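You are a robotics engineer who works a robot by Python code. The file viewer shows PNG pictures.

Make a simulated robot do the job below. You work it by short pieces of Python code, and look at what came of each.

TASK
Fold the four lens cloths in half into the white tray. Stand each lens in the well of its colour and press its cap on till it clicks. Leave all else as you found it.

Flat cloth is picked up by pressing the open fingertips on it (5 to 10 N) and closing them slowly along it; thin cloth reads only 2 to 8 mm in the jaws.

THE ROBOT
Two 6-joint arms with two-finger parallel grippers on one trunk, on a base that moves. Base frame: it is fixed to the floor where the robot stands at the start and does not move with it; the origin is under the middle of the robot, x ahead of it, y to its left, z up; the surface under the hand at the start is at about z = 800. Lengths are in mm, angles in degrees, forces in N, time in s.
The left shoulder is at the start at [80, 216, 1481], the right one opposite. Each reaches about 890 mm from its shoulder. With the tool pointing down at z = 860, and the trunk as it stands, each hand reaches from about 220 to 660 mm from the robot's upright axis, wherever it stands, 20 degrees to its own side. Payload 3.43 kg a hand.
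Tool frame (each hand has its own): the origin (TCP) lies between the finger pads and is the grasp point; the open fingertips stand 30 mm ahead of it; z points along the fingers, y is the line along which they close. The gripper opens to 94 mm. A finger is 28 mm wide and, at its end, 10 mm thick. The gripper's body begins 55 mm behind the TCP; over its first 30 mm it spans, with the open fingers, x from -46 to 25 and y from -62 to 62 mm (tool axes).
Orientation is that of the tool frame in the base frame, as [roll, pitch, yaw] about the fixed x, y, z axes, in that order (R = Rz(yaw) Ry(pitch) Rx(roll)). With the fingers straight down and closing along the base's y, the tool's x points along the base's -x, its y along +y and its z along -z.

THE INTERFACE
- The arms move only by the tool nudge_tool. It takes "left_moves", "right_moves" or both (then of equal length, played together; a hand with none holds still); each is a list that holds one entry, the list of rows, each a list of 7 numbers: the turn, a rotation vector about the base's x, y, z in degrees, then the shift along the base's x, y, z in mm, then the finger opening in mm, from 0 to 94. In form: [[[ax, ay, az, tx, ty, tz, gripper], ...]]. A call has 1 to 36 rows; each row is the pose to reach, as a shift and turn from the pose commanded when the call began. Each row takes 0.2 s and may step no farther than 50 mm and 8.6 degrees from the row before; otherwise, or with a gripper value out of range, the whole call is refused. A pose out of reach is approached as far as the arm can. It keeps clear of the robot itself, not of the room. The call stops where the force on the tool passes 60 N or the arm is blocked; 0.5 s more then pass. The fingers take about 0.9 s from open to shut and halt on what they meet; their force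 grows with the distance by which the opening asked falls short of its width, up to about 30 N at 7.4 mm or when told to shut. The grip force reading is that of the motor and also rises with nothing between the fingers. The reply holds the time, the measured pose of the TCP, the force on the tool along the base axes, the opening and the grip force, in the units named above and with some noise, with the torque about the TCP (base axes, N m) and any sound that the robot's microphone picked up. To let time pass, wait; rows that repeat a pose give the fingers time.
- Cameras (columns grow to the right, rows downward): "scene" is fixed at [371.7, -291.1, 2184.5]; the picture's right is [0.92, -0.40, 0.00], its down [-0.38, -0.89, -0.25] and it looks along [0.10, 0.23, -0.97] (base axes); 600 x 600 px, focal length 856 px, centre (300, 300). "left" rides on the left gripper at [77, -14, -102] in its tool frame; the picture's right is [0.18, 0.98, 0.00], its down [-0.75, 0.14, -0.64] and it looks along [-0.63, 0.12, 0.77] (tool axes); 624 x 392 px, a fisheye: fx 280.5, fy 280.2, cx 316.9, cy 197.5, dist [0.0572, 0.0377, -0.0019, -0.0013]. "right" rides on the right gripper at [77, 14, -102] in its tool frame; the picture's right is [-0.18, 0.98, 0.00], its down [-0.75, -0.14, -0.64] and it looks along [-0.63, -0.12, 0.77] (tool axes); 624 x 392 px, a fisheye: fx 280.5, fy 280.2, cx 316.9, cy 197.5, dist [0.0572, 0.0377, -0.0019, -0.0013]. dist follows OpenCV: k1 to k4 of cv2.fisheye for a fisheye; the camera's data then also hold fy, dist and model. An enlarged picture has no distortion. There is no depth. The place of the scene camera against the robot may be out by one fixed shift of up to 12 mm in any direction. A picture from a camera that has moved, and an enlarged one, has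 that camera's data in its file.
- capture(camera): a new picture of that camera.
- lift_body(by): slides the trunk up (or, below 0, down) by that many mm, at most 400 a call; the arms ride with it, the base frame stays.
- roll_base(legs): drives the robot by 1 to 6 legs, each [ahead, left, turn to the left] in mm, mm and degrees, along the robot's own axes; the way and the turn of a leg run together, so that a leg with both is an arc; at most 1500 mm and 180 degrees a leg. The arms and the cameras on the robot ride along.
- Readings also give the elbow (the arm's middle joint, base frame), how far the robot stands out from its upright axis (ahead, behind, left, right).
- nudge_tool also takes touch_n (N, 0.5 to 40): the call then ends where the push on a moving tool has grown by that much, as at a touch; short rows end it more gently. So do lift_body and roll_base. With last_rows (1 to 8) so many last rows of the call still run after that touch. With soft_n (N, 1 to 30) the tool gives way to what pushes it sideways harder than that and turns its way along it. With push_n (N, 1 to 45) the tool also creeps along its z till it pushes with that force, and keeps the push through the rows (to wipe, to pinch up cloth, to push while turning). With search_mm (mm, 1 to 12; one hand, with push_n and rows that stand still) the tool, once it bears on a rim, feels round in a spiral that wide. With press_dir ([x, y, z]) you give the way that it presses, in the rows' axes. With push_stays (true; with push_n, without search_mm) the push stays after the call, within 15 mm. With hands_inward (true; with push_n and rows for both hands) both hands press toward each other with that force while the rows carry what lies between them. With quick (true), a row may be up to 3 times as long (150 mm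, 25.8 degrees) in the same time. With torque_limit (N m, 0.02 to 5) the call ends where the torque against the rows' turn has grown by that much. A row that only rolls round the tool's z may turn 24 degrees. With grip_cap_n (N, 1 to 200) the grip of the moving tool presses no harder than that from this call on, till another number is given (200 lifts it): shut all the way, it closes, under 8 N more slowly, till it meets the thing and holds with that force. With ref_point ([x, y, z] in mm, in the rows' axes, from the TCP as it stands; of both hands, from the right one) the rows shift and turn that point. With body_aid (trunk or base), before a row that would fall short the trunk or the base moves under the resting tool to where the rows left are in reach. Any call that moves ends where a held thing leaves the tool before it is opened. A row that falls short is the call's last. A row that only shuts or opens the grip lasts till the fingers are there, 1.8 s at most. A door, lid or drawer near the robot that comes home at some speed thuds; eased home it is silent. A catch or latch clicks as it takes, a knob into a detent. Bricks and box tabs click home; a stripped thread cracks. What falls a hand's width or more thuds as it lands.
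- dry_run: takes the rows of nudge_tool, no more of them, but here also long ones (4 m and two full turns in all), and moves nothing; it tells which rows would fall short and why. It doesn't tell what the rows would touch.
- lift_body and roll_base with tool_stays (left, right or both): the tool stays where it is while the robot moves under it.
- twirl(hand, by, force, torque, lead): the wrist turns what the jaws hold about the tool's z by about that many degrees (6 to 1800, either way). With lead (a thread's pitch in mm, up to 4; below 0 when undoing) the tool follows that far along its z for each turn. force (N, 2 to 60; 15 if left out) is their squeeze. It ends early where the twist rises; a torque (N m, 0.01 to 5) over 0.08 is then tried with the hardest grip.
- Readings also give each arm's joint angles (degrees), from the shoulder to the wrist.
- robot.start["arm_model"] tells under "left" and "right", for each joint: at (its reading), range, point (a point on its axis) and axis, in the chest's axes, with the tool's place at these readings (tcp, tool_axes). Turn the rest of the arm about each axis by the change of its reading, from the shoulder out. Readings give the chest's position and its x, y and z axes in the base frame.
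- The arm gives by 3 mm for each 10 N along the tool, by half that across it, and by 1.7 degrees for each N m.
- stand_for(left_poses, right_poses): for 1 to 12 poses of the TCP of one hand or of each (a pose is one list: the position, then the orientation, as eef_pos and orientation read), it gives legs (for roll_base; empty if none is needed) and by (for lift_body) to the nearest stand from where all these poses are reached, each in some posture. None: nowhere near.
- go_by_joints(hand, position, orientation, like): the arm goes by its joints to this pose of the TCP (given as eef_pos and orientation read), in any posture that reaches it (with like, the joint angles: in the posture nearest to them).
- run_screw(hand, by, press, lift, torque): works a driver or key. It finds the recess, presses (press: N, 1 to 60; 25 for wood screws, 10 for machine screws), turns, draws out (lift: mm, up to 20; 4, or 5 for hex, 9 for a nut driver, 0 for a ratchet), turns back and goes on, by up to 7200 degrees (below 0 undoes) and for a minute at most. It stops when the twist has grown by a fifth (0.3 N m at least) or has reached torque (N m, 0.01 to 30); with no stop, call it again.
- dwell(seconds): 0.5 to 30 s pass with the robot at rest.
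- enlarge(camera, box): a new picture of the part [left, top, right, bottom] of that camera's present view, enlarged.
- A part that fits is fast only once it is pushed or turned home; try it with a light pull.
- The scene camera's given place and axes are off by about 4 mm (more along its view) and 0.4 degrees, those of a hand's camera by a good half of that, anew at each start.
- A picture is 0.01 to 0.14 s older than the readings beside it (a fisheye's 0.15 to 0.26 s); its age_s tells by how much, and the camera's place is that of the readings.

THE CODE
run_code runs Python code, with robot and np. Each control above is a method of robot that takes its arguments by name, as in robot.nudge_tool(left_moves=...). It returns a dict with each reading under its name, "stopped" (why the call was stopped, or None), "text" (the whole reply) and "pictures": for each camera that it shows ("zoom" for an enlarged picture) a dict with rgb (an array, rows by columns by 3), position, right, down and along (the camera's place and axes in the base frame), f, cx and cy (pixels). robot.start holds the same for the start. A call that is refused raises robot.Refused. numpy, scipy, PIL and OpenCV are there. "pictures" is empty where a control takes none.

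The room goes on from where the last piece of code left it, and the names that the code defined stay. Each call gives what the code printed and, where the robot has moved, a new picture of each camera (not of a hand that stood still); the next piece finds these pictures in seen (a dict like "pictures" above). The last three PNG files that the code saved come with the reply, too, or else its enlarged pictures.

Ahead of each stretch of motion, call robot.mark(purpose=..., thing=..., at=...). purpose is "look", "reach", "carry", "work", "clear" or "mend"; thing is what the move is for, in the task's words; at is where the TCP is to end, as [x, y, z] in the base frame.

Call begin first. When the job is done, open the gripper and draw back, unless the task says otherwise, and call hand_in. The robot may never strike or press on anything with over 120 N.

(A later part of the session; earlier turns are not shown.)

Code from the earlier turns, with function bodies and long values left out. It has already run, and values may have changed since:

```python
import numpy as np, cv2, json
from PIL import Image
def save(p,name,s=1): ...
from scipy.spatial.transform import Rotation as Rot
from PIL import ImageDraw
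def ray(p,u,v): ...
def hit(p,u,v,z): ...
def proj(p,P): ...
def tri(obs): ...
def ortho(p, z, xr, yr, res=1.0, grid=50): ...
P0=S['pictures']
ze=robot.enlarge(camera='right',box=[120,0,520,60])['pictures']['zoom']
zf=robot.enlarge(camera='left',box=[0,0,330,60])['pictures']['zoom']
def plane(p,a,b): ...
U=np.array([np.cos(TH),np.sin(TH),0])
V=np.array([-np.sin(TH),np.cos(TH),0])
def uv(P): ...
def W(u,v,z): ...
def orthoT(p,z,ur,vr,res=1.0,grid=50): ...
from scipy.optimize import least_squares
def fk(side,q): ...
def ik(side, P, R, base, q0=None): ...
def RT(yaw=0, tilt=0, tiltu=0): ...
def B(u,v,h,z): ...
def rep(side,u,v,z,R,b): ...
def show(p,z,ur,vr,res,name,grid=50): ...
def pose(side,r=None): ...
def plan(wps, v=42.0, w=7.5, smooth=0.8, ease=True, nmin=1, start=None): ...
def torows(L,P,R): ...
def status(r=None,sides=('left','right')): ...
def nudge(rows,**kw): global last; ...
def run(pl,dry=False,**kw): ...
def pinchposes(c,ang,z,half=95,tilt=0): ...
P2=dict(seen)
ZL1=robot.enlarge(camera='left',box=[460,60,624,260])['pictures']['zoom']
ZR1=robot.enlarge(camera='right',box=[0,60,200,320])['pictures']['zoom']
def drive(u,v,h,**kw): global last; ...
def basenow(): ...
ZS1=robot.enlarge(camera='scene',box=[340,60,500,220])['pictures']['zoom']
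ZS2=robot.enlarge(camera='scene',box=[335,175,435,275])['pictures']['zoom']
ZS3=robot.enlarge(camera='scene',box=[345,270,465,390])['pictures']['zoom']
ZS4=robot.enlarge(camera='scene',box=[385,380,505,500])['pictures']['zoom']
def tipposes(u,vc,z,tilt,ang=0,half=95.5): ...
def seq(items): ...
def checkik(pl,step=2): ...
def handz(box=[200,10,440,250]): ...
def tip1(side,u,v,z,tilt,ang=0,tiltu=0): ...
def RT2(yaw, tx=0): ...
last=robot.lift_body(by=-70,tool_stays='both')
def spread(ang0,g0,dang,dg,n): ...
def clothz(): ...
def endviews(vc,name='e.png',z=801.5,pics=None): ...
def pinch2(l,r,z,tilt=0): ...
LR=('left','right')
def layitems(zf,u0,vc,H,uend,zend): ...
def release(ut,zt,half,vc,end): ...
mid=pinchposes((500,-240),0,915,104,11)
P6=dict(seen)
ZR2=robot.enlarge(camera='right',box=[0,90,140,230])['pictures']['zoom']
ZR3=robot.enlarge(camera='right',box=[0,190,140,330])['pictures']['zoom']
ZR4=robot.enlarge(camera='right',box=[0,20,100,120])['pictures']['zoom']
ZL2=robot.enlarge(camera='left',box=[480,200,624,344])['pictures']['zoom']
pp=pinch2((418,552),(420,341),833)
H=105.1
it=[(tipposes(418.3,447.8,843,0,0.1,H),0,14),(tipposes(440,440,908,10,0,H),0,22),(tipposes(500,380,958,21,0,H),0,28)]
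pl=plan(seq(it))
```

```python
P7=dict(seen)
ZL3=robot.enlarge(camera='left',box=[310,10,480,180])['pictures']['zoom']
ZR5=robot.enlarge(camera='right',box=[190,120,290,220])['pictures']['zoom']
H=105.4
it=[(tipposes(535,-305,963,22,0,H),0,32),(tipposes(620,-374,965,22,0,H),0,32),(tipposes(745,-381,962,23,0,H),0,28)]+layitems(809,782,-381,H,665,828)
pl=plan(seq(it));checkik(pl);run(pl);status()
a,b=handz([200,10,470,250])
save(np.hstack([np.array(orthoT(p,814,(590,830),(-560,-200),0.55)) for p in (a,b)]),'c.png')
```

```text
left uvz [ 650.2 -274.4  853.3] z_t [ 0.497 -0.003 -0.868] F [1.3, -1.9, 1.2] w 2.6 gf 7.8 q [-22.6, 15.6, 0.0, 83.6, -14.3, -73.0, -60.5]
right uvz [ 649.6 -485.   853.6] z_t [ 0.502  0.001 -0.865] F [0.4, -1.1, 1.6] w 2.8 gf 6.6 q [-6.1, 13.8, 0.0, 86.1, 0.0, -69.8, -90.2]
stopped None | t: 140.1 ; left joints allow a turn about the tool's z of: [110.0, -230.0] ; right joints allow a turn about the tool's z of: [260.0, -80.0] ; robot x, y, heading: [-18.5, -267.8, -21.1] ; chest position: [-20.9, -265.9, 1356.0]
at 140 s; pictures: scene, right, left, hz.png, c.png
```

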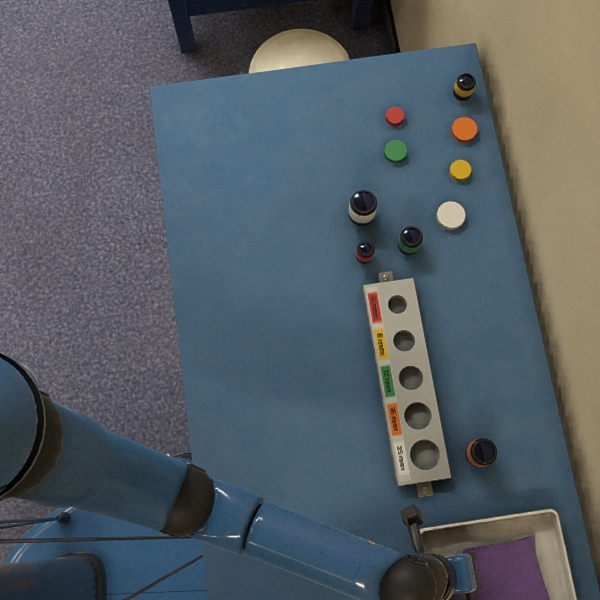

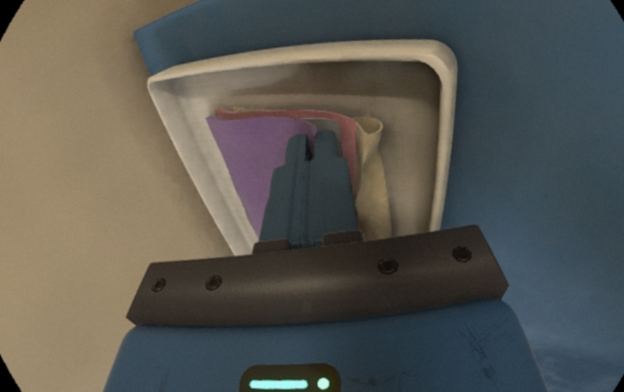

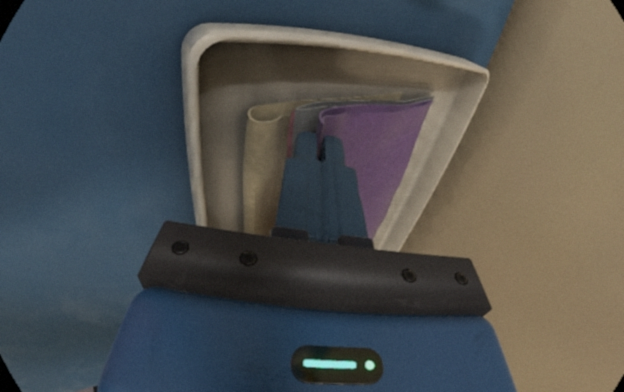

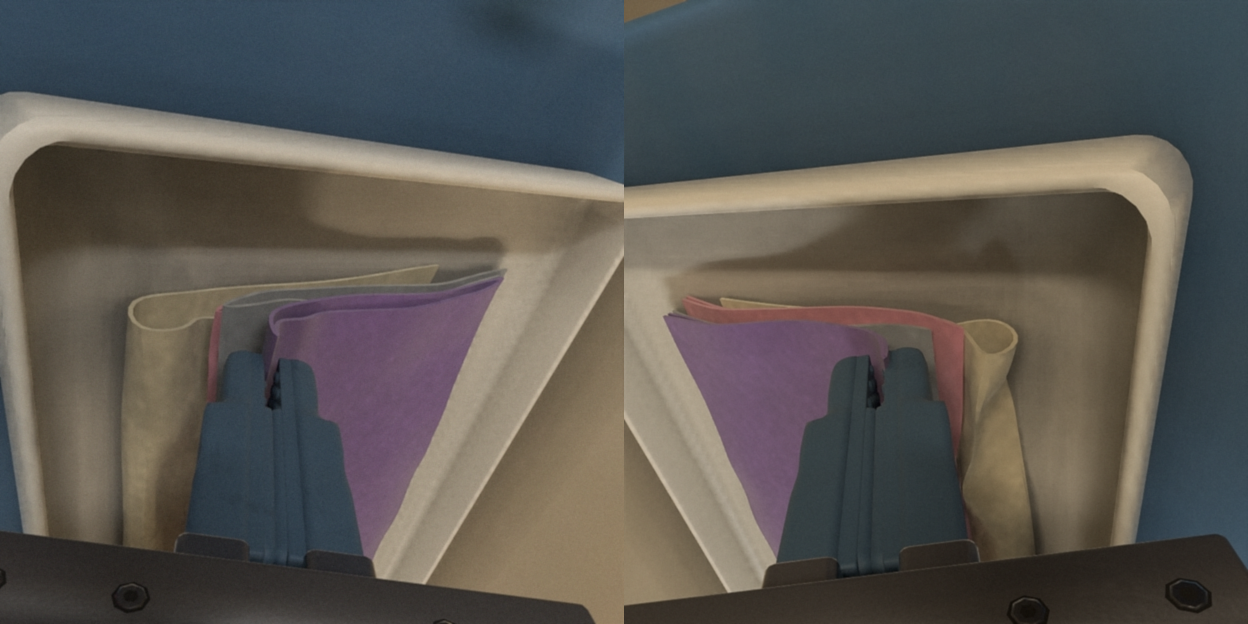

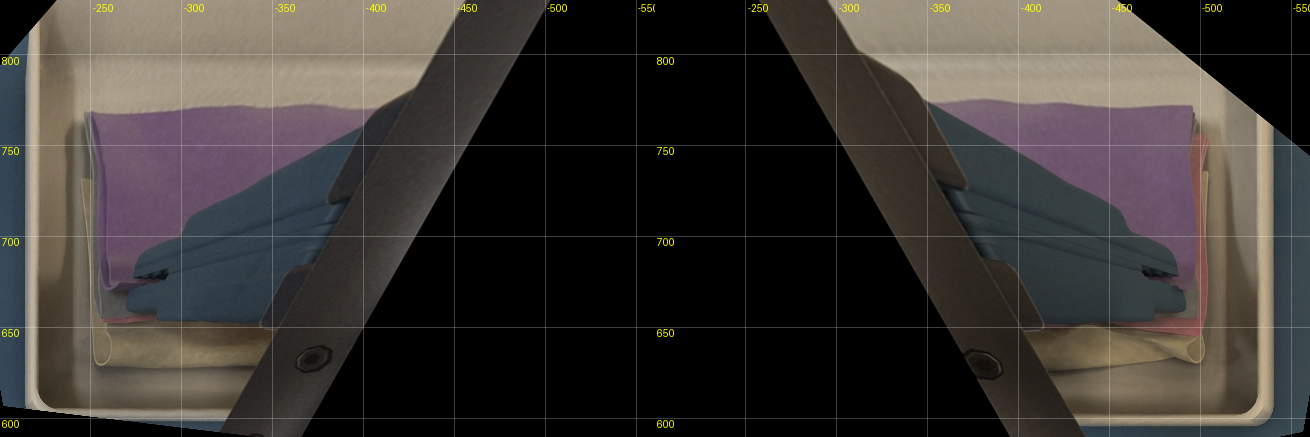

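```python
robot.mark(purpose='clear',thing='purple lens cloth',at=tipposes(612,-368,908,20,half=H)['left'][0].tolist())
release(665,828,H,-380,tipposes(612,-368,908,20,0,H));status()
a,b=handz([190,10,470,260]);TRAYZ=(a,b)
save(np.hstack([np.array(orthoT(p,816,(590,830),(-560,-200),0.55)) for p in (a,b)]),'c.png')
```

```text
left uvz [ 601.6 -263.   936.5] z_t [ 0.344  0.002 -0.939] F [1.0, -0.6, -1.8] w 38.6 gf 0.1 q [-22.4, 15.6, 0.0, 101.6, -9.6, -99.3, -64.5]
right uvz [ 602.1 -474.1  936.9] z_t [ 0.342 -0.001 -0.94 ] F [-2.6, -0.6, 0.0] w 38.4 gf 0.1 q [-7.7, 14.9, 0.0, 102.8, -0.6, -97.7, -88.8]
stopped None | t: 142.8 ; left joints allow a turn about the tool's z of: [100.0, -230.0] ; right joints allow a turn about the tool's z of: [260.0, -80.0] ; robot x, y, heading: [-18.5, -267.8, -21.1] ; chest position: [-20.9, -266.0, 1356.0]
at 143 s; pictures: scene, right, left, hz.png, c.png
```

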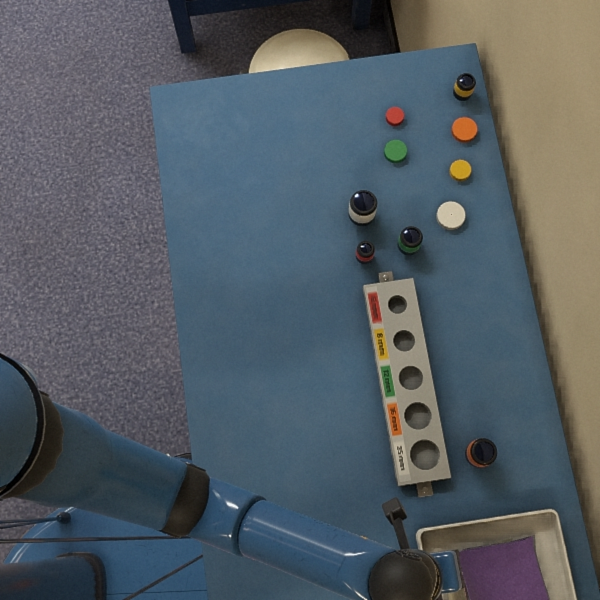

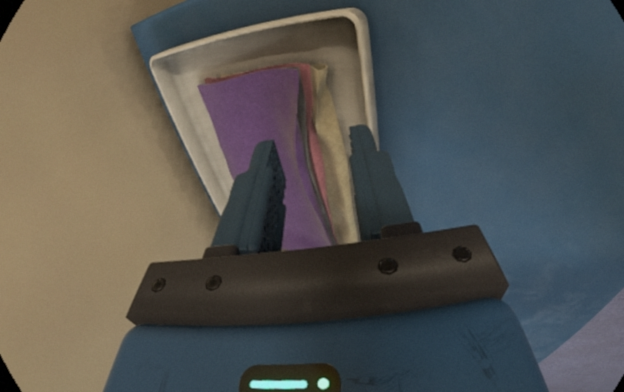

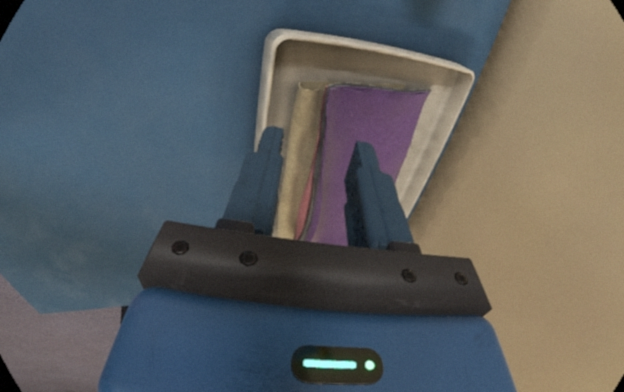

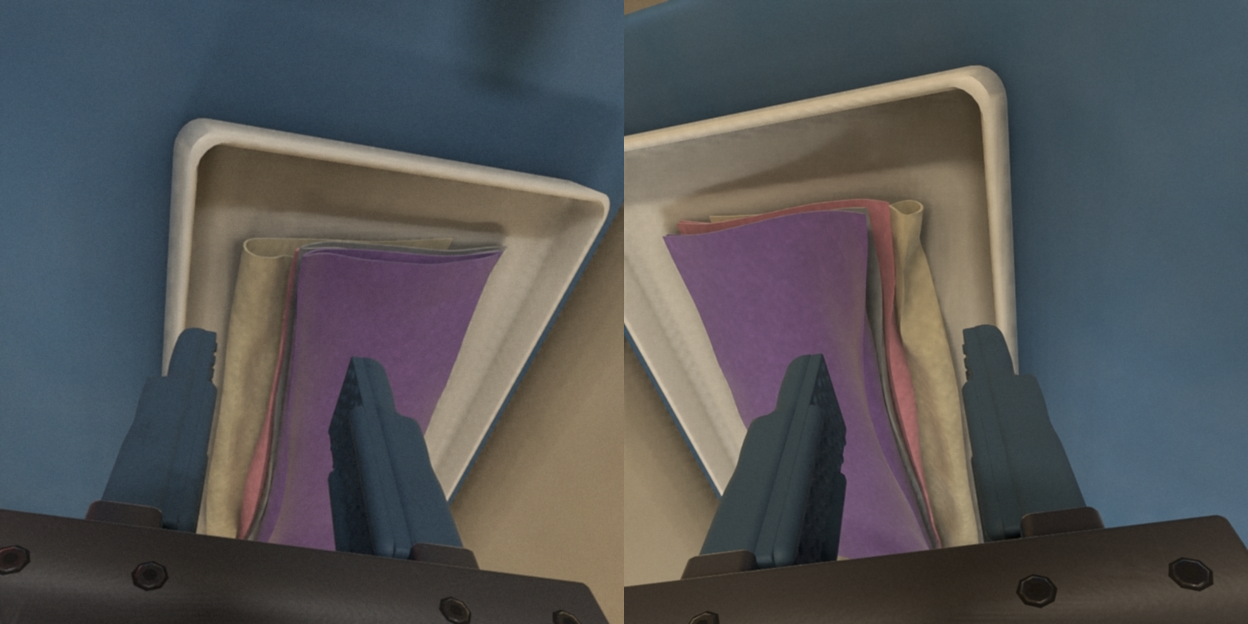

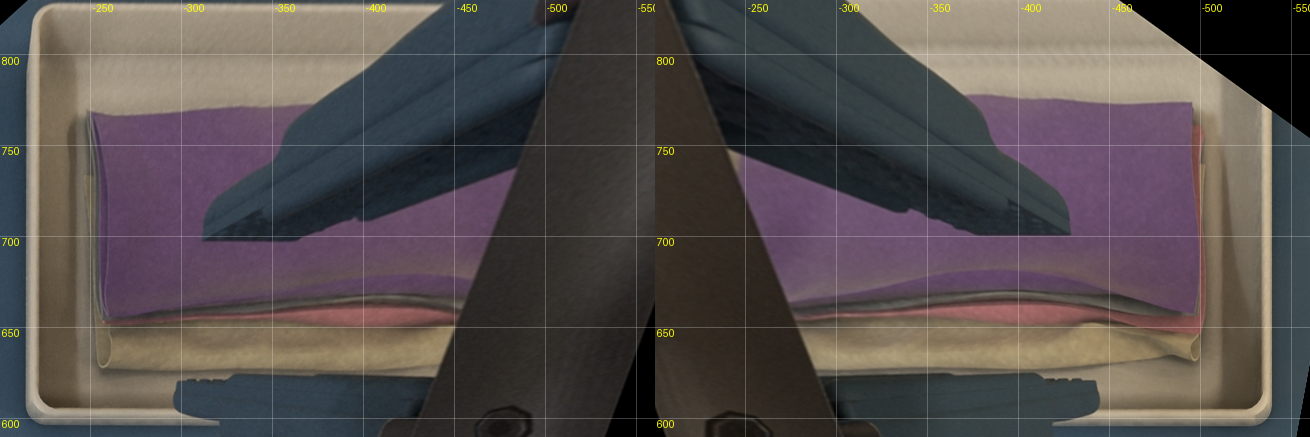

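```python
for z in (0,80): print('wall',z,uv(hit(P6['left'],466,12,z)).round(),uv(hit(P6['left'],453,47,z)).round(),uv(hit(P6['left'],480,5,z)).round())
def sc(p):
    q=dict(p);q['position']=np.array(p['position'])+W(-10.5,11,0);return q
print('white top',*[np.round(x,1) for x in (lambda r:(uv(r[0]),r[1]))(tri([(sc(ZS2),174,157),(ZR2,252,428)]))])
print('red top',*[np.round(x,1) for x in (lambda r:(uv(r[0]),r[1]))(tri([(sc(ZS2),187,438),(ZL1,231,475),(ZR4,107,503)]))])
print('green top',*[np.round(x,1) for x in (lambda r:(uv(r[0]),r[1]))(tri([(sc(ZS2),462,365),(ZL1,495,493)]))])
save(np.hstack([ZS1['rgb'],ZS4['rgb']]),'a.png');save(np.hstack([ZL3['rgb'],ZR5['rgb']]),'b.png');save(ZS3,'c.png')
```

```text
wall 0 [875. 714.   0.] [877. 589.   0.] [914. 753.   0.]
wall 80 [836. 706.  80.] [837. 592.  80.] [872. 742.  80.]
white top [603.6 318.8 857.7] [0.3 0.3]
red top [595.  242.5 840.5] [1.1 2.3 1.2]
green top [673.  250.4 844.5] [1.4 1.4]
at 143 s; pictures: a.png, b.png, c.png
```

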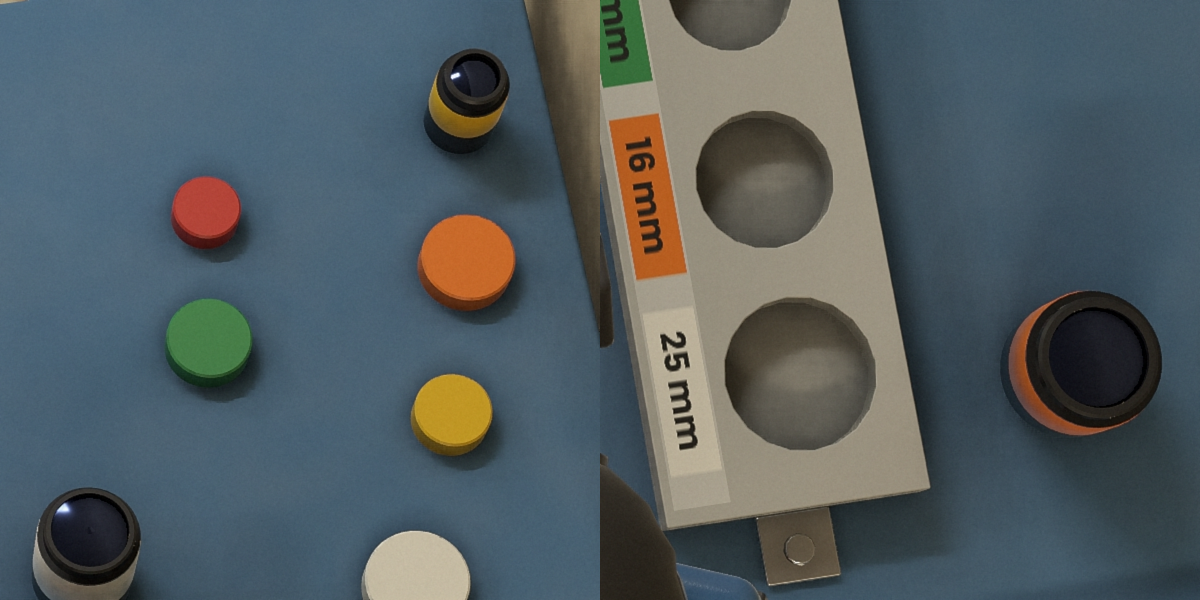

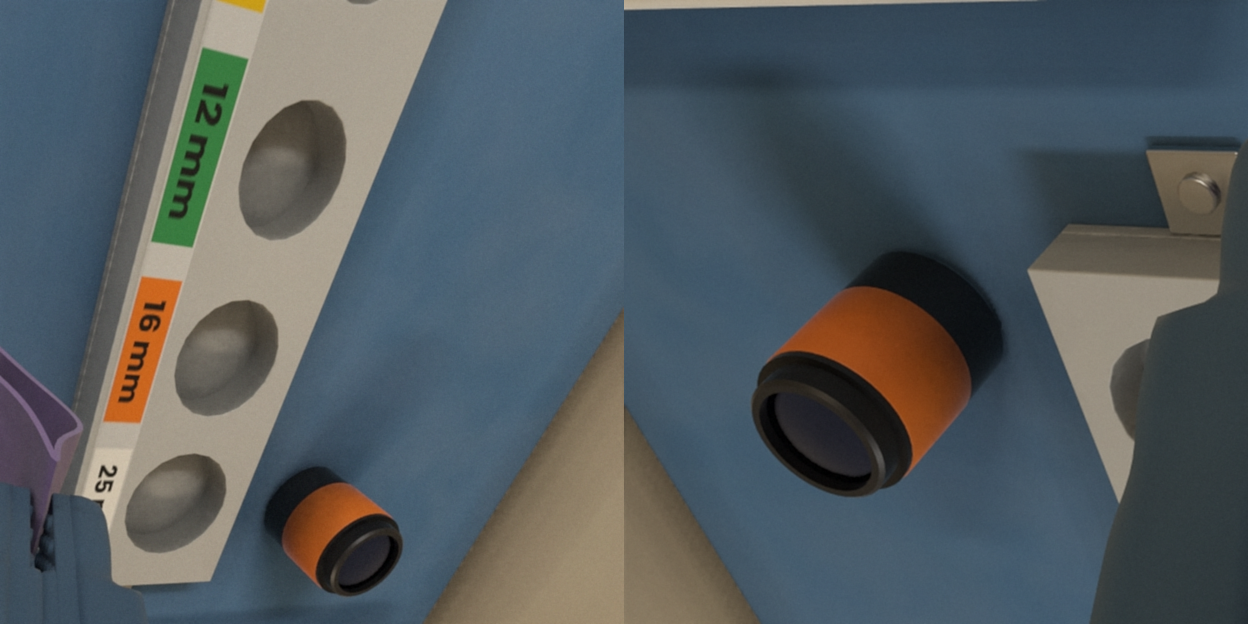

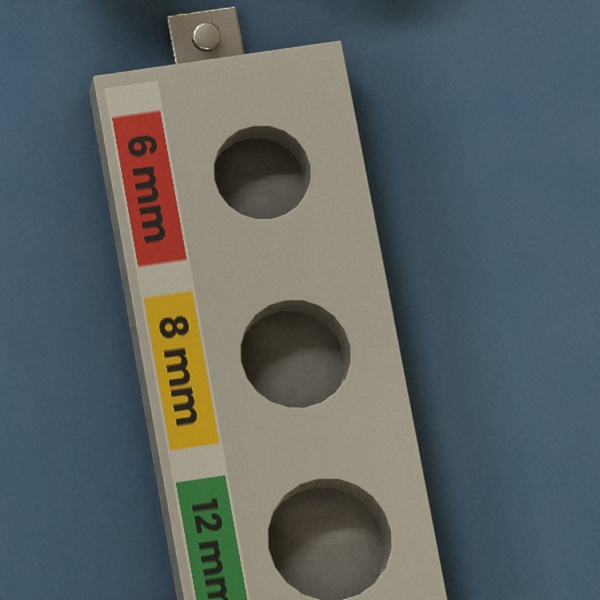

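```python
from scipy.ndimage import map_coordinates, gaussian_filter
def Rc_of(p): return np.array([p['right'],p['down'],p['along']],float).T
def tag(p,cam,full=None):
    p=dict(p);p['cam']=cam;p['Rc']=Rc_of(full) if full is not None else (np.eye(3) if cam=='scene' else Rc_of(p));return p
CAL={'scene':np.r_[W(-10.5,11,0),0,0,0],'left':np.zeros(6),'right':np.zeros(6)}
def cor(p,cal=None):
    c=(cal or CAL)[p['cam']];q=dict(p);Rc=p['Rc']
    q['position']=np.array(p['position'])+Rc@c[:3]
    M=Rot.from_rotvec(Rc@np.radians(c[3:6])).as_matrix()
    for k in('right','down','along'):q[k]=M@np.array(p[k])
    return q
def circ(u,v,z,r,th): return W(u,v,z)+r*(np.cos(th)[:,None]*U+np.sin(th)[:,None]*V)
def arcs(p,u,v,kind,n=60):
    d=uv(p['position']);a=np.arctan2(d[1]-v,d[0]-u)
    if kind=='full':return a+np.linspace(0,2*np.pi,n,endpoint=False)
    if kind=='front':return a+np.radians(np.linspace(-68,68,n//2))
    if kind=='back':return a+np.pi+np.radians(np.linspace(-80,80,n//2))
def edges(p,c,kind,win):
    q=cor(p);th=arcs(q,c[0],c[1],kind)
    x=proj(q,circ(*c,th));t=proj(q,circ(*c,th+1e-3))-x;t/=np.linalg.norm(t,axis=1)[:,None];n=np.c_[t[:,1],-t[:,0]]
    if 'sm' not in p:p['sm']=gaussian_filter(np.sqrt(p['rgb'].astype(float)),(1,1,0))
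    im=p['sm'];s=np.arange(-win,win+.01,.25);pts=x[:,None]+s[None,:,None]*n[:,None]
    val=np.stack([map_coordinates(im[...,k],[pts[...,1]-.5,pts[...,0]-.5],order=1,mode='nearest') for k in range(3)],-1)
    g=np.linalg.norm(val[:,4:]-val[:,:-4],axis=-1);ss=s[2:-2]
    i=(g*np.exp(-.5*(ss/(1.2*win))**2)).argmax(1);gm=g[np.arange(len(i)),i]
    ok=(x[:,0]>win+2)&(x[:,0]<im.shape[1]-win-2)&(x[:,1]>win+2)&(x[:,1]<im.shape[0]-win-2)&(i>0)&(i<len(ss)-1)&(gm>0.15)
    mmpp=np.linalg.norm(W(*c[:3])-q['position'])/q['f']
    return th[ok],(x+ss[i][:,None]*n)[ok],n[ok],mmpp
def overlay(p,cs,name=None,s=1):
    q=cor(p);im=Image.fromarray(p['rgb']).resize((int(p['rgb'].shape[1]*s),int(p['rgb'].shape[0]*s)),Image.LANCZOS);d=ImageDraw.Draw(im)
    for c,kind in cs:
        for x in proj(q,circ(*c,arcs(q,c[0],c[1],kind,72)))*s: d.ellipse([x[0]-1,x[1]-1,x[0]+.5,x[1]+.5],fill=(0,255,255))
    if name:im.save(name)
    return np.array(im)
IM={'S1':tag(ZS1,'scene'),'S2':tag(ZS2,'scene'),'S3':tag(ZS3,'scene'),'S4':tag(ZS4,'scene'),
 'L1':tag(ZL1,'left',P2['left']),'L2':tag(ZL2,'left',P6['left']),'L3':tag(ZL3,'left',P7['left']),'Lf':tag(zf,'left',P0['left']),
 'R1':tag(ZR1,'right',P2['right']),'R2':tag(ZR2,'right',P6['right']),'R3':tag(ZR3,'right',P6['right']),'R4':tag(ZR4,'right',P6['right']),'R5':tag(ZR5,'right',P7['right']),'Re':tag(ze,'right',P0['right'])}
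IM['S5']=tag(robot.enlarge(camera='scene',box=[420,150,520,250])['pictures']['zoom'],'scene')
def T3(*obs):
    X,e=tri([(cor(IM[k]),a,b) for k,a,b in obs]);return uv(X).round(1),np.round(e,1)
def H3(k,a,b,z): return uv(hit(cor(IM[k]),a,b,z)).round(1)
print('well green',T3(('S3',330,539),('L3',292,170),('R1',204,260),('Re',292,506)))
print('well orange',T3(('S4',164,179),('L3',226,358),('Re',232,501)))
print('well white',T3(('S4',200,373),('L3',175,503)))
print('well red',T3(('S3',262,172),('L1',111,596),('R1',443,449)))
print('well yellow',T3(('S3',295,354),('R1',347,372),('Re',347,510)))
print('orange top',T3(('S4',497,358),('L3',366,561),('R5',196,436)))
print('yellow top',T3(('S1',475,76),('R3',335,426)))
print('cap red',T3(('S1',207,207),('R3',556,318),('L2',224,184)))
print('cap green',T3(('S1',209,337),('R3',471,238),('L2',95,263)))
print('cap orange',T3(('S1',467,256),('R3',277,289),('L2',348,267)))
print('cap yellow',T3(('S1',453,410),('R3',136,183),('L2',190,334)))
print('cap white',H3('S1',417,579,812))
```

```text
well green (array([632.9,  23.1, 818.8]), array([0.9, 2.8, 0.8, 2.1]))
well orange (array([632.8, -39.7, 817.6]), array([1.3, 1.4, 0.6]))
well white (array([ 632.9, -101.3,  817.8]), array([1.3, 1.3]))
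well red (array([631.7, 146.5, 819. ]), array([1.7, 2.4, 1.8]))
well yellow (array([633.1,  85.2, 818.9]), array([0.8, 0.8, 0.1]))
orange top (array([ 717.9, -111.2,  852.4]), array([1.8, 2.1, 1.3]))
yellow top (array([818. , 519.1, 843.7]), array([1.2, 1.2]))
cap red (array([688. , 487.1, 810.4]), array([2.8, 2.9, 3.1]))
cap green (array([678.1, 422. , 810.3]), array([2.1, 2.6, 3.3]))
cap orange (array([805.2, 444.3, 809. ]), array([1.5, 2. , 3.1]))
cap yellow (array([783.3, 369.5, 809.9]), array([1.8, 2.5, 3.3]))
cap white [752.5 290.1 812. ]
at 143 s; pictures: 200_zoom.png
```

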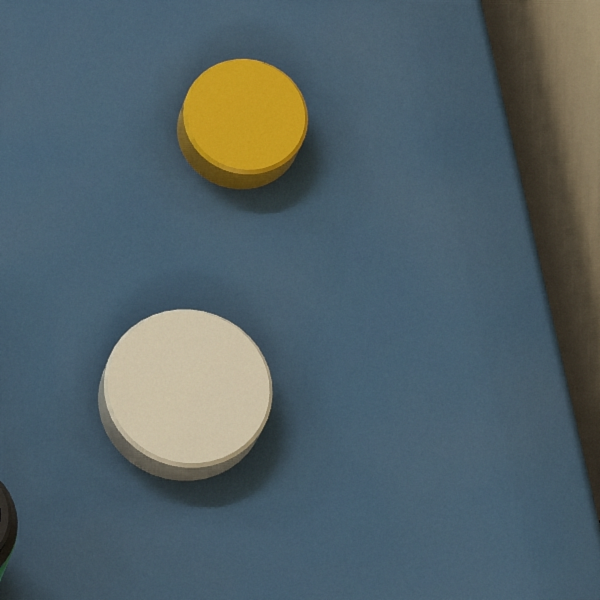

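```python
def rpx(k,c,r): q=cor(IM[k]);return float(r*((W(*c)-q['position'])@q['along'])/q['f'])
COL=['red','yellow','green','orange','white']
M={}
for c,pos,k,r in [('red',(632,146.5),'S3',48),('yellow',(632.5,85),'S3',55),('green',(632.9,23),'S3',61.5),('orange',(632.8,-39.5),'S4',68.5),('white',(632.9,-101.3),'S4',75.5)]:
    M['w'+c+'u'],M['w'+c+'v']=pos;M['w'+c+'r']=rpx(k,(*pos,818.5),r)
M['wz']=818.5;M['tz']=800.;M['cz']=809.7
for c,pos,k,r in [('red',(688,487),'S1',34.5),('yellow',(783.3,369.5),'S1',41),('green',(678,422),'S1',43),('orange',(805.2,444.3),'S1',48.5),('white',(752.7,291),'S5',85)]:
    M['c'+c+'u'],M['c'+c+'v']=pos;M['c'+c+'r']=rpx(k,(*pos,810),r)
for c,pos,k,r in [('red',(595,242.5,840.5),'S2',56),('yellow',(818,519,843.7),'S1',39),('green',(673,250.4,845.5),'S2',70),('orange',(718,-111.2,852.4),'S4',71),('white',(603.6,318.8,857.7),'S2',85)]:
    M['l'+c+'u'],M['l'+c+'v'],M['l'+c+'h']=pos;M['l'+c+'r']=rpx(k,(*pos[:2],830),r);M['l'+c+'n']=M['l'+c+'r']-2.2;M['l'+c+'t']=pos[2]-9;M['l'+c+'b']=816.
print({k:round(v,1) for k,v in M.items() if k[-1]=='r'})
def feats(kind,c):
    if kind=='w': return [(('w'+c+'u','w'+c+'v','wz','w'+c+'r'),'full')]
    if kind=='c': return [(('c'+c+'u','c'+c+'v','cz','c'+c+'r'),'back'),(('c'+c+'u','c'+c+'v','tz','c'+c+'r'),'front')]
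    a=('l'+c+'u','l'+c+'v')
    return [((*a,'l'+c+'h','l'+c+'n'),'back'),((*a,'l'+c+'t','l'+c+'r'),'front'),((*a,'l'+c+'b','l'+c+'r'),'front'),((*a,'tz','l'+c+'r'),'front')]
VIS={'S1':'c:red c:green c:orange c:yellow l:yellow','S2':'l:white l:red l:green','S3':'w:red w:yellow w:green','S4':'w:orange w:white l:orange','S5':'c:yellow c:white',
'L1':'l:red l:green w:red','L2':'c:red c:green c:orange c:yellow l:yellow','L3':'w:green w:orange w:white l:orange','Lf':'w:red w:yellow w:green l:red l:green',
'R1':'w:red w:yellow w:green','R2':'l:white c:yellow c:green','R3':'c:red c:green c:orange c:yellow l:yellow','R4':'l:red','R5':'l:orange','Re':'w:yellow w:green w:orange l:red l:white'}
def fl(k): return [f for x in VIS[k].split() for f in feats(*x.split(':'))]
def ov(k): return overlay(IM[k],[([M[n] for n in f],kind) for f,kind in fl(k)])[:600,:600]
def sheet(keys,name): save(np.vstack([np.hstack([ov(k) for k in keys[i:i+3]]) for i in range(0,len(keys),3)]),name)
sheet(['L1','R2','R5','R4','R3','S2'],'a.png')
```

```text
{'wredr': 15.8, 'wyellowr': 17.9, 'wgreenr': 19.8, 'woranger': 21.8, 'wwhiter': 23.8, 'credr': 16.2, 'cyellowr': 18.9, 'cgreenr': 19.9, 'coranger': 22.6, 'cwhiter': 24.1, 'lredr': 15.5, 'lyellowr': 18.2, 'lgreenr': 19.4, 'loranger': 22.2, 'lwhiter': 23.8}
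at 143 s; pictures: a.png
```

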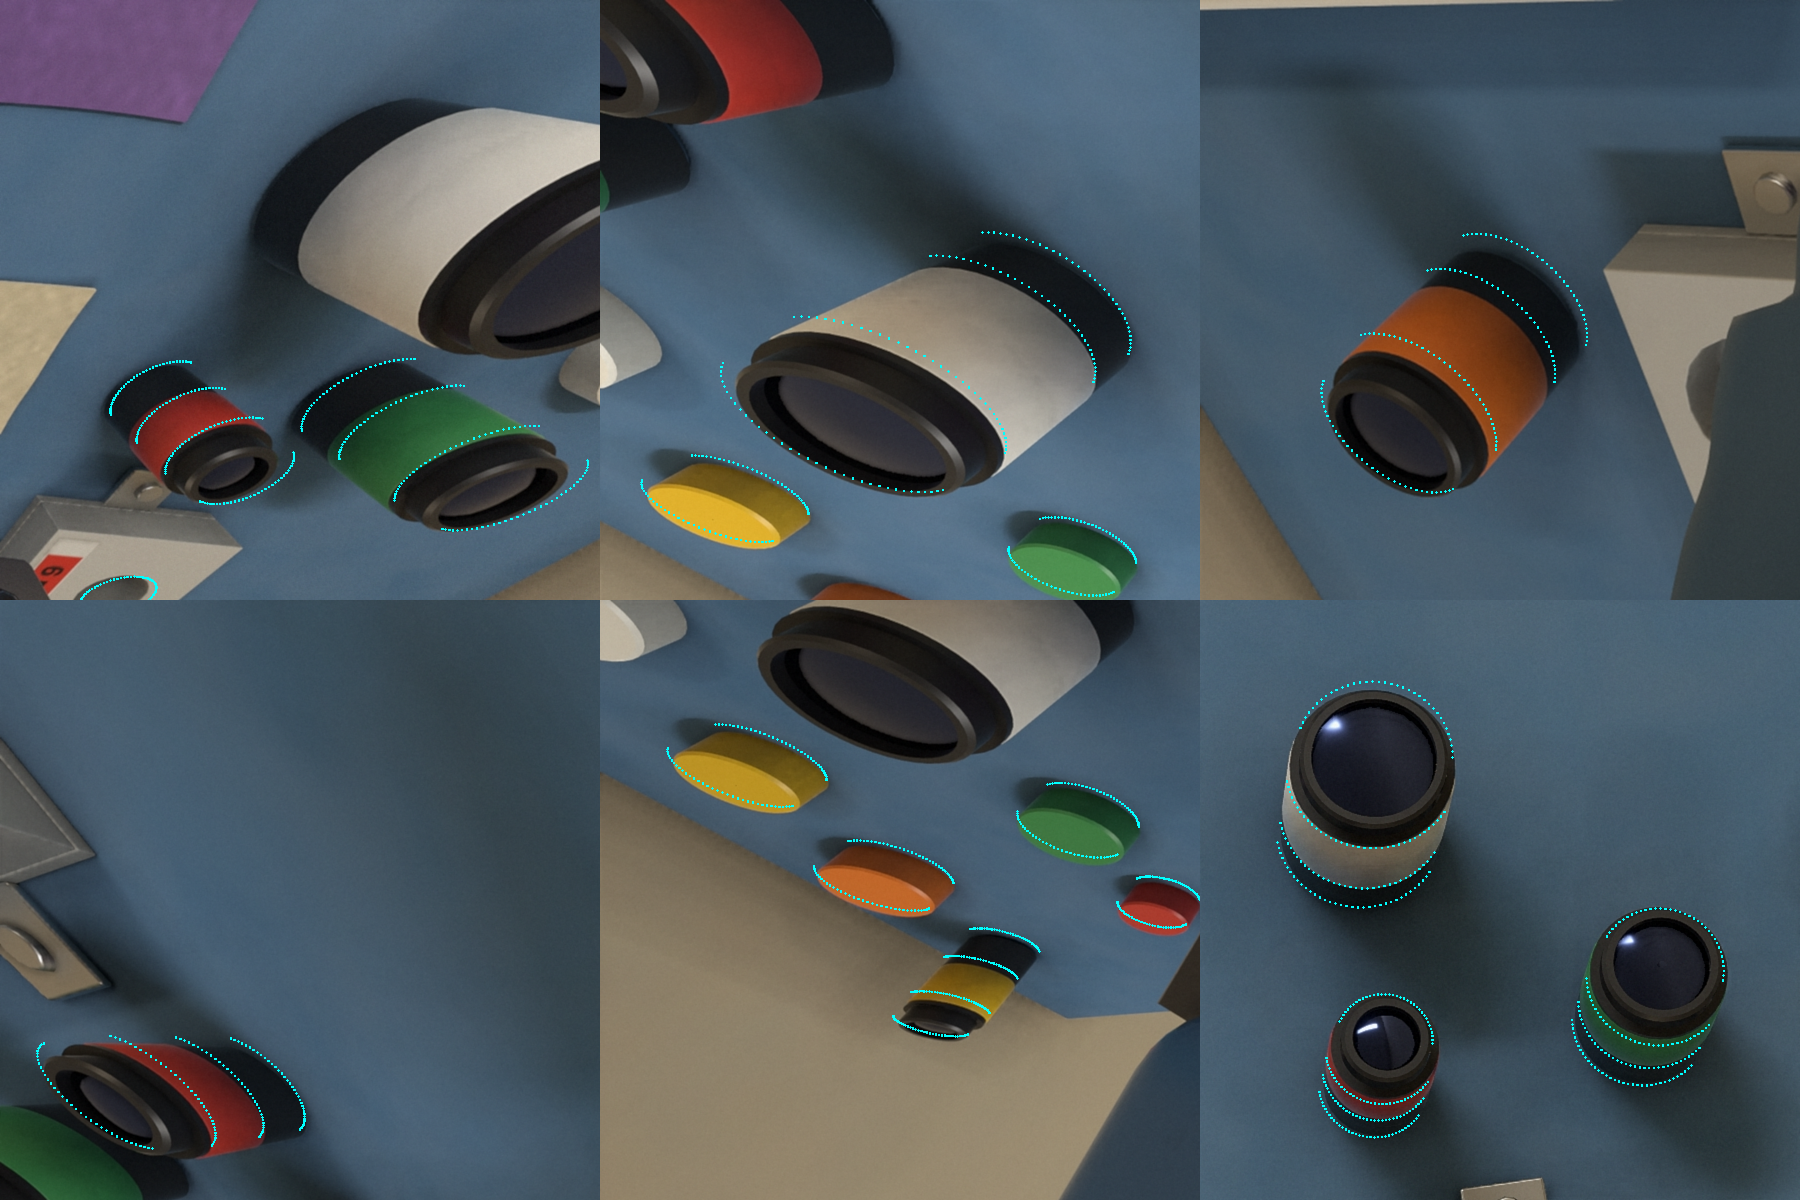

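```python
for c in COL:
    M['l'+c+'r']=M['w'+c+'r']-0.8;M['l'+c+'n']=M['l'+c+'r']-2.8;M['l'+c+'h']+=0.7;M['l'+c+'t']=M['l'+c+'h']-7.5;M['l'+c+'b']=817
M['cz']=811.5
STATE={'L1':'a','L2':'b','L3':'c','Lf':'d','R1':'e','R2':'f','R3':'f','R4':'f','R5':'g','Re':'h'}
OFF={}
def cor(p,cal=None,off=None):
    c=(cal or CAL)[p['cam']];q=dict(p);Rc=p['Rc']
    o=(off if off is not None else OFF).get(p.get('state'),np.zeros(6));c=c+o
    q['position']=np.array(p['position'])+Rc@c[:3]
    Mx=Rot.from_rotvec(Rc@np.radians(c[3:6])).as_matrix()
    for k in('right','down','along'):q[k]=Mx@np.array(p[k])
    return q
for k,s in STATE.items(): IM[k]['state']=s;OFF[s]=np.zeros(6)
def joint(wins,keys=None,fixed=()):
    keys=keys or list(VIS)
    for wmm in wins:
        obs={}
        for k in keys:
            obs[k]=[]
            for f,kind in fl(k):
                c=[M[n] for n in f];mm=np.linalg.norm(W(*c[:3])-IM[k]['position'])/IM[k]['f']
                th,x,n,mmpp=edges(IM[k],c,kind,max(2.5,wmm/mm))
                if len(th)>4:obs[k].append((f,th,x,n,mmpp))
        names=[n for n in M if n not in fixed];cams=list(CAL);sts=list(OFF)
        x0=np.r_[[M[n] for n in names],np.concatenate([CAL[c] for c in cams]),np.concatenate([OFF[s] for s in sts])]
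        def unpack(x):
            m=dict(M);m.update(zip(names,x));i=len(names)
            cal={c:x[i+6*j:i+6*j+6] for j,c in enumerate(cams)};i+=6*len(cams)
            return m,cal,{s:x[i+6*j:i+6*j+6] for j,s in enumerate(sts)}
        def res(x,raw=False):
            m,cal,off=unpack(x);r=[]
            for k in keys:
                q=cor(IM[k],cal,off)
                for f,th,xx,n,mmpp in obs[k]:
                    r.append(((proj(q,circ(*[m[a] for a in f],th))-xx)*n).sum(1)*mmpp)
            r=np.concatenate(r)
            if raw:return r
            sg=0.25*wmm;r=np.sign(r)*np.sqrt(np.log1p((r/sg)**2))*sg/0.5
            pr=[cal['scene']/np.array([10,10,10,.3,.3,.3])]+[cal[c]/np.array([1.5,1.5,1.5,.2,.2,.2]) for c in('left','right')]+[off[s]/np.array([.6,.6,.6,.12,.12,.12]) for s in sts]
            return np.r_[r,np.concatenate(pr),(m['tz']-800)/0.4,(x[:len(names)]-x0[:len(names)])/20]
        s=least_squares(res,x0,max_nfev=8);m,cal,off=unpack(s.x);M.update(m);CAL.update(cal);OFF.update(off)
        print(wmm,'median |res| mm',np.median(abs(res(s.x,True))).round(3))
joint([3.5,3,2,1.5,1,0.8])
def table():
    for c in COL: print(c,'well',[round(M['w'+c+a],1) for a in 'uvr'],'lens uv r n h t b',[round(M['l'+c+a],1) for a in 'uvrnhtb'],'cap',[round(M['c'+c+a],1) for a in 'uvr'])
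    print({k:round(M[k],1) for k in('wz','tz','cz')},{k:v.round(2) for k,v in CAL.items()})
table();print({k:v.round(2) for k,v in OFF.items()})
sheet(['L1','R2','R5','R4','R3','S2'],'a.png');sheet(['L2','L3','Lf','R1','Re','S1'],'b.png')
```

```text
3.5 median |res| mm 0.227
3 median |res| mm 0.205
2 median |res| mm 0.171
1.5 median |res| mm 0.155
1 median |res| mm 0.136
0.8 median |res| mm 0.133
red well [np.float64(632.5), np.float64(148.1), np.float64(15.8)] lens uv r n h t b [np.float64(594.7), np.float64(244.7), np.float64(14.7), np.float64(9.3), np.float64(842.5), np.float64(833.5), np.float64(815.9)] cap [np.float64(689.8), np.float64(489.7), np.float64(15.8)]
yellow well [np.float64(632.6), np.float64(86.2), np.float64(17.7)] lens uv r n h t b [np.float64(818.5), np.float64(520.2), np.float64(16.2), np.float64(11.1), np.float64(845.8), np.float64(836.5), np.float64(817.1)] cap [np.float64(784.2), np.float64(371.4), np.float64(17.9)]
green well [np.float64(632.6), np.float64(24.3), np.float64(19.8)] lens uv r n h t b [np.float64(672.4), np.float64(252.9), np.float64(18.8), np.float64(13.3), np.float64(848.1), np.float64(839.4), np.float64(816.0)] cap [np.float64(678.9), np.float64(423.8), np.float64(19.7)]
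orange well [np.float64(632.6), np.float64(-37.5), np.float64(21.7)] lens uv r n h t b [np.float64(719.3), np.float64(-110.1), np.float64(20.9), np.float64(15.2), np.float64(852.2), np.float64(843.3), np.float64(815.7)] cap [np.float64(806.2), np.float64(446.1), np.float64(21.9)]
white well [np.float64(632.6), np.float64(-99.4), np.float64(23.8)] lens uv r n h t b [np.float64(602.9), np.float64(320.6), np.float64(23.0), np.float64(19.6), np.float64(857.6), np.float64(849.9), np.float64(816.3)] cap [np.float64(752.1), np.float64(292.0), np.float64(23.9)]
{'wz': np.float64(818.2), 'tz': np.float64(799.9), 'cz': np.float64(811.2)} {'scene': array([-0.69,  2.53,  2.48,  0.51,  0.32,  0.01]), 'left': array([-0.12, -1.29, -4.83,  0.06,  0.14, -0.15]), 'right': array([ 0.82, -0.69,  1.05,  0.15, -0.14,  0.03])}
{'a': array([ 0.3 ,  0.22, -0.09, -0.01, -0.04, -0.03]), 'b': array([ 0.06,  0.5 , -0.69, -0.04,  0.04,  0.03]), 'c': array([ 0.  , -0.23,  0.11,  0.04, -0.02, -0.03]), 'd': array([-0.38, -0.7 , -0.1 ,  0.03,  0.07, -0.02]), 'e': array([-0.32, -0.29, -0.03,  0.02, -0.02, -0.01]), 'f': array([ 0.  ,  0.52,  0.51, -0.04, -0.13,  0.01]), 'g': array([ 0.12, -0.14, -0.19,  0.06,  0.04,  0.03]), 'h': array([ 0.32, -0.2 , -0.11,  0.01,  0.06, -0.02])}
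at 143 s; pictures: a.png, b.png
```

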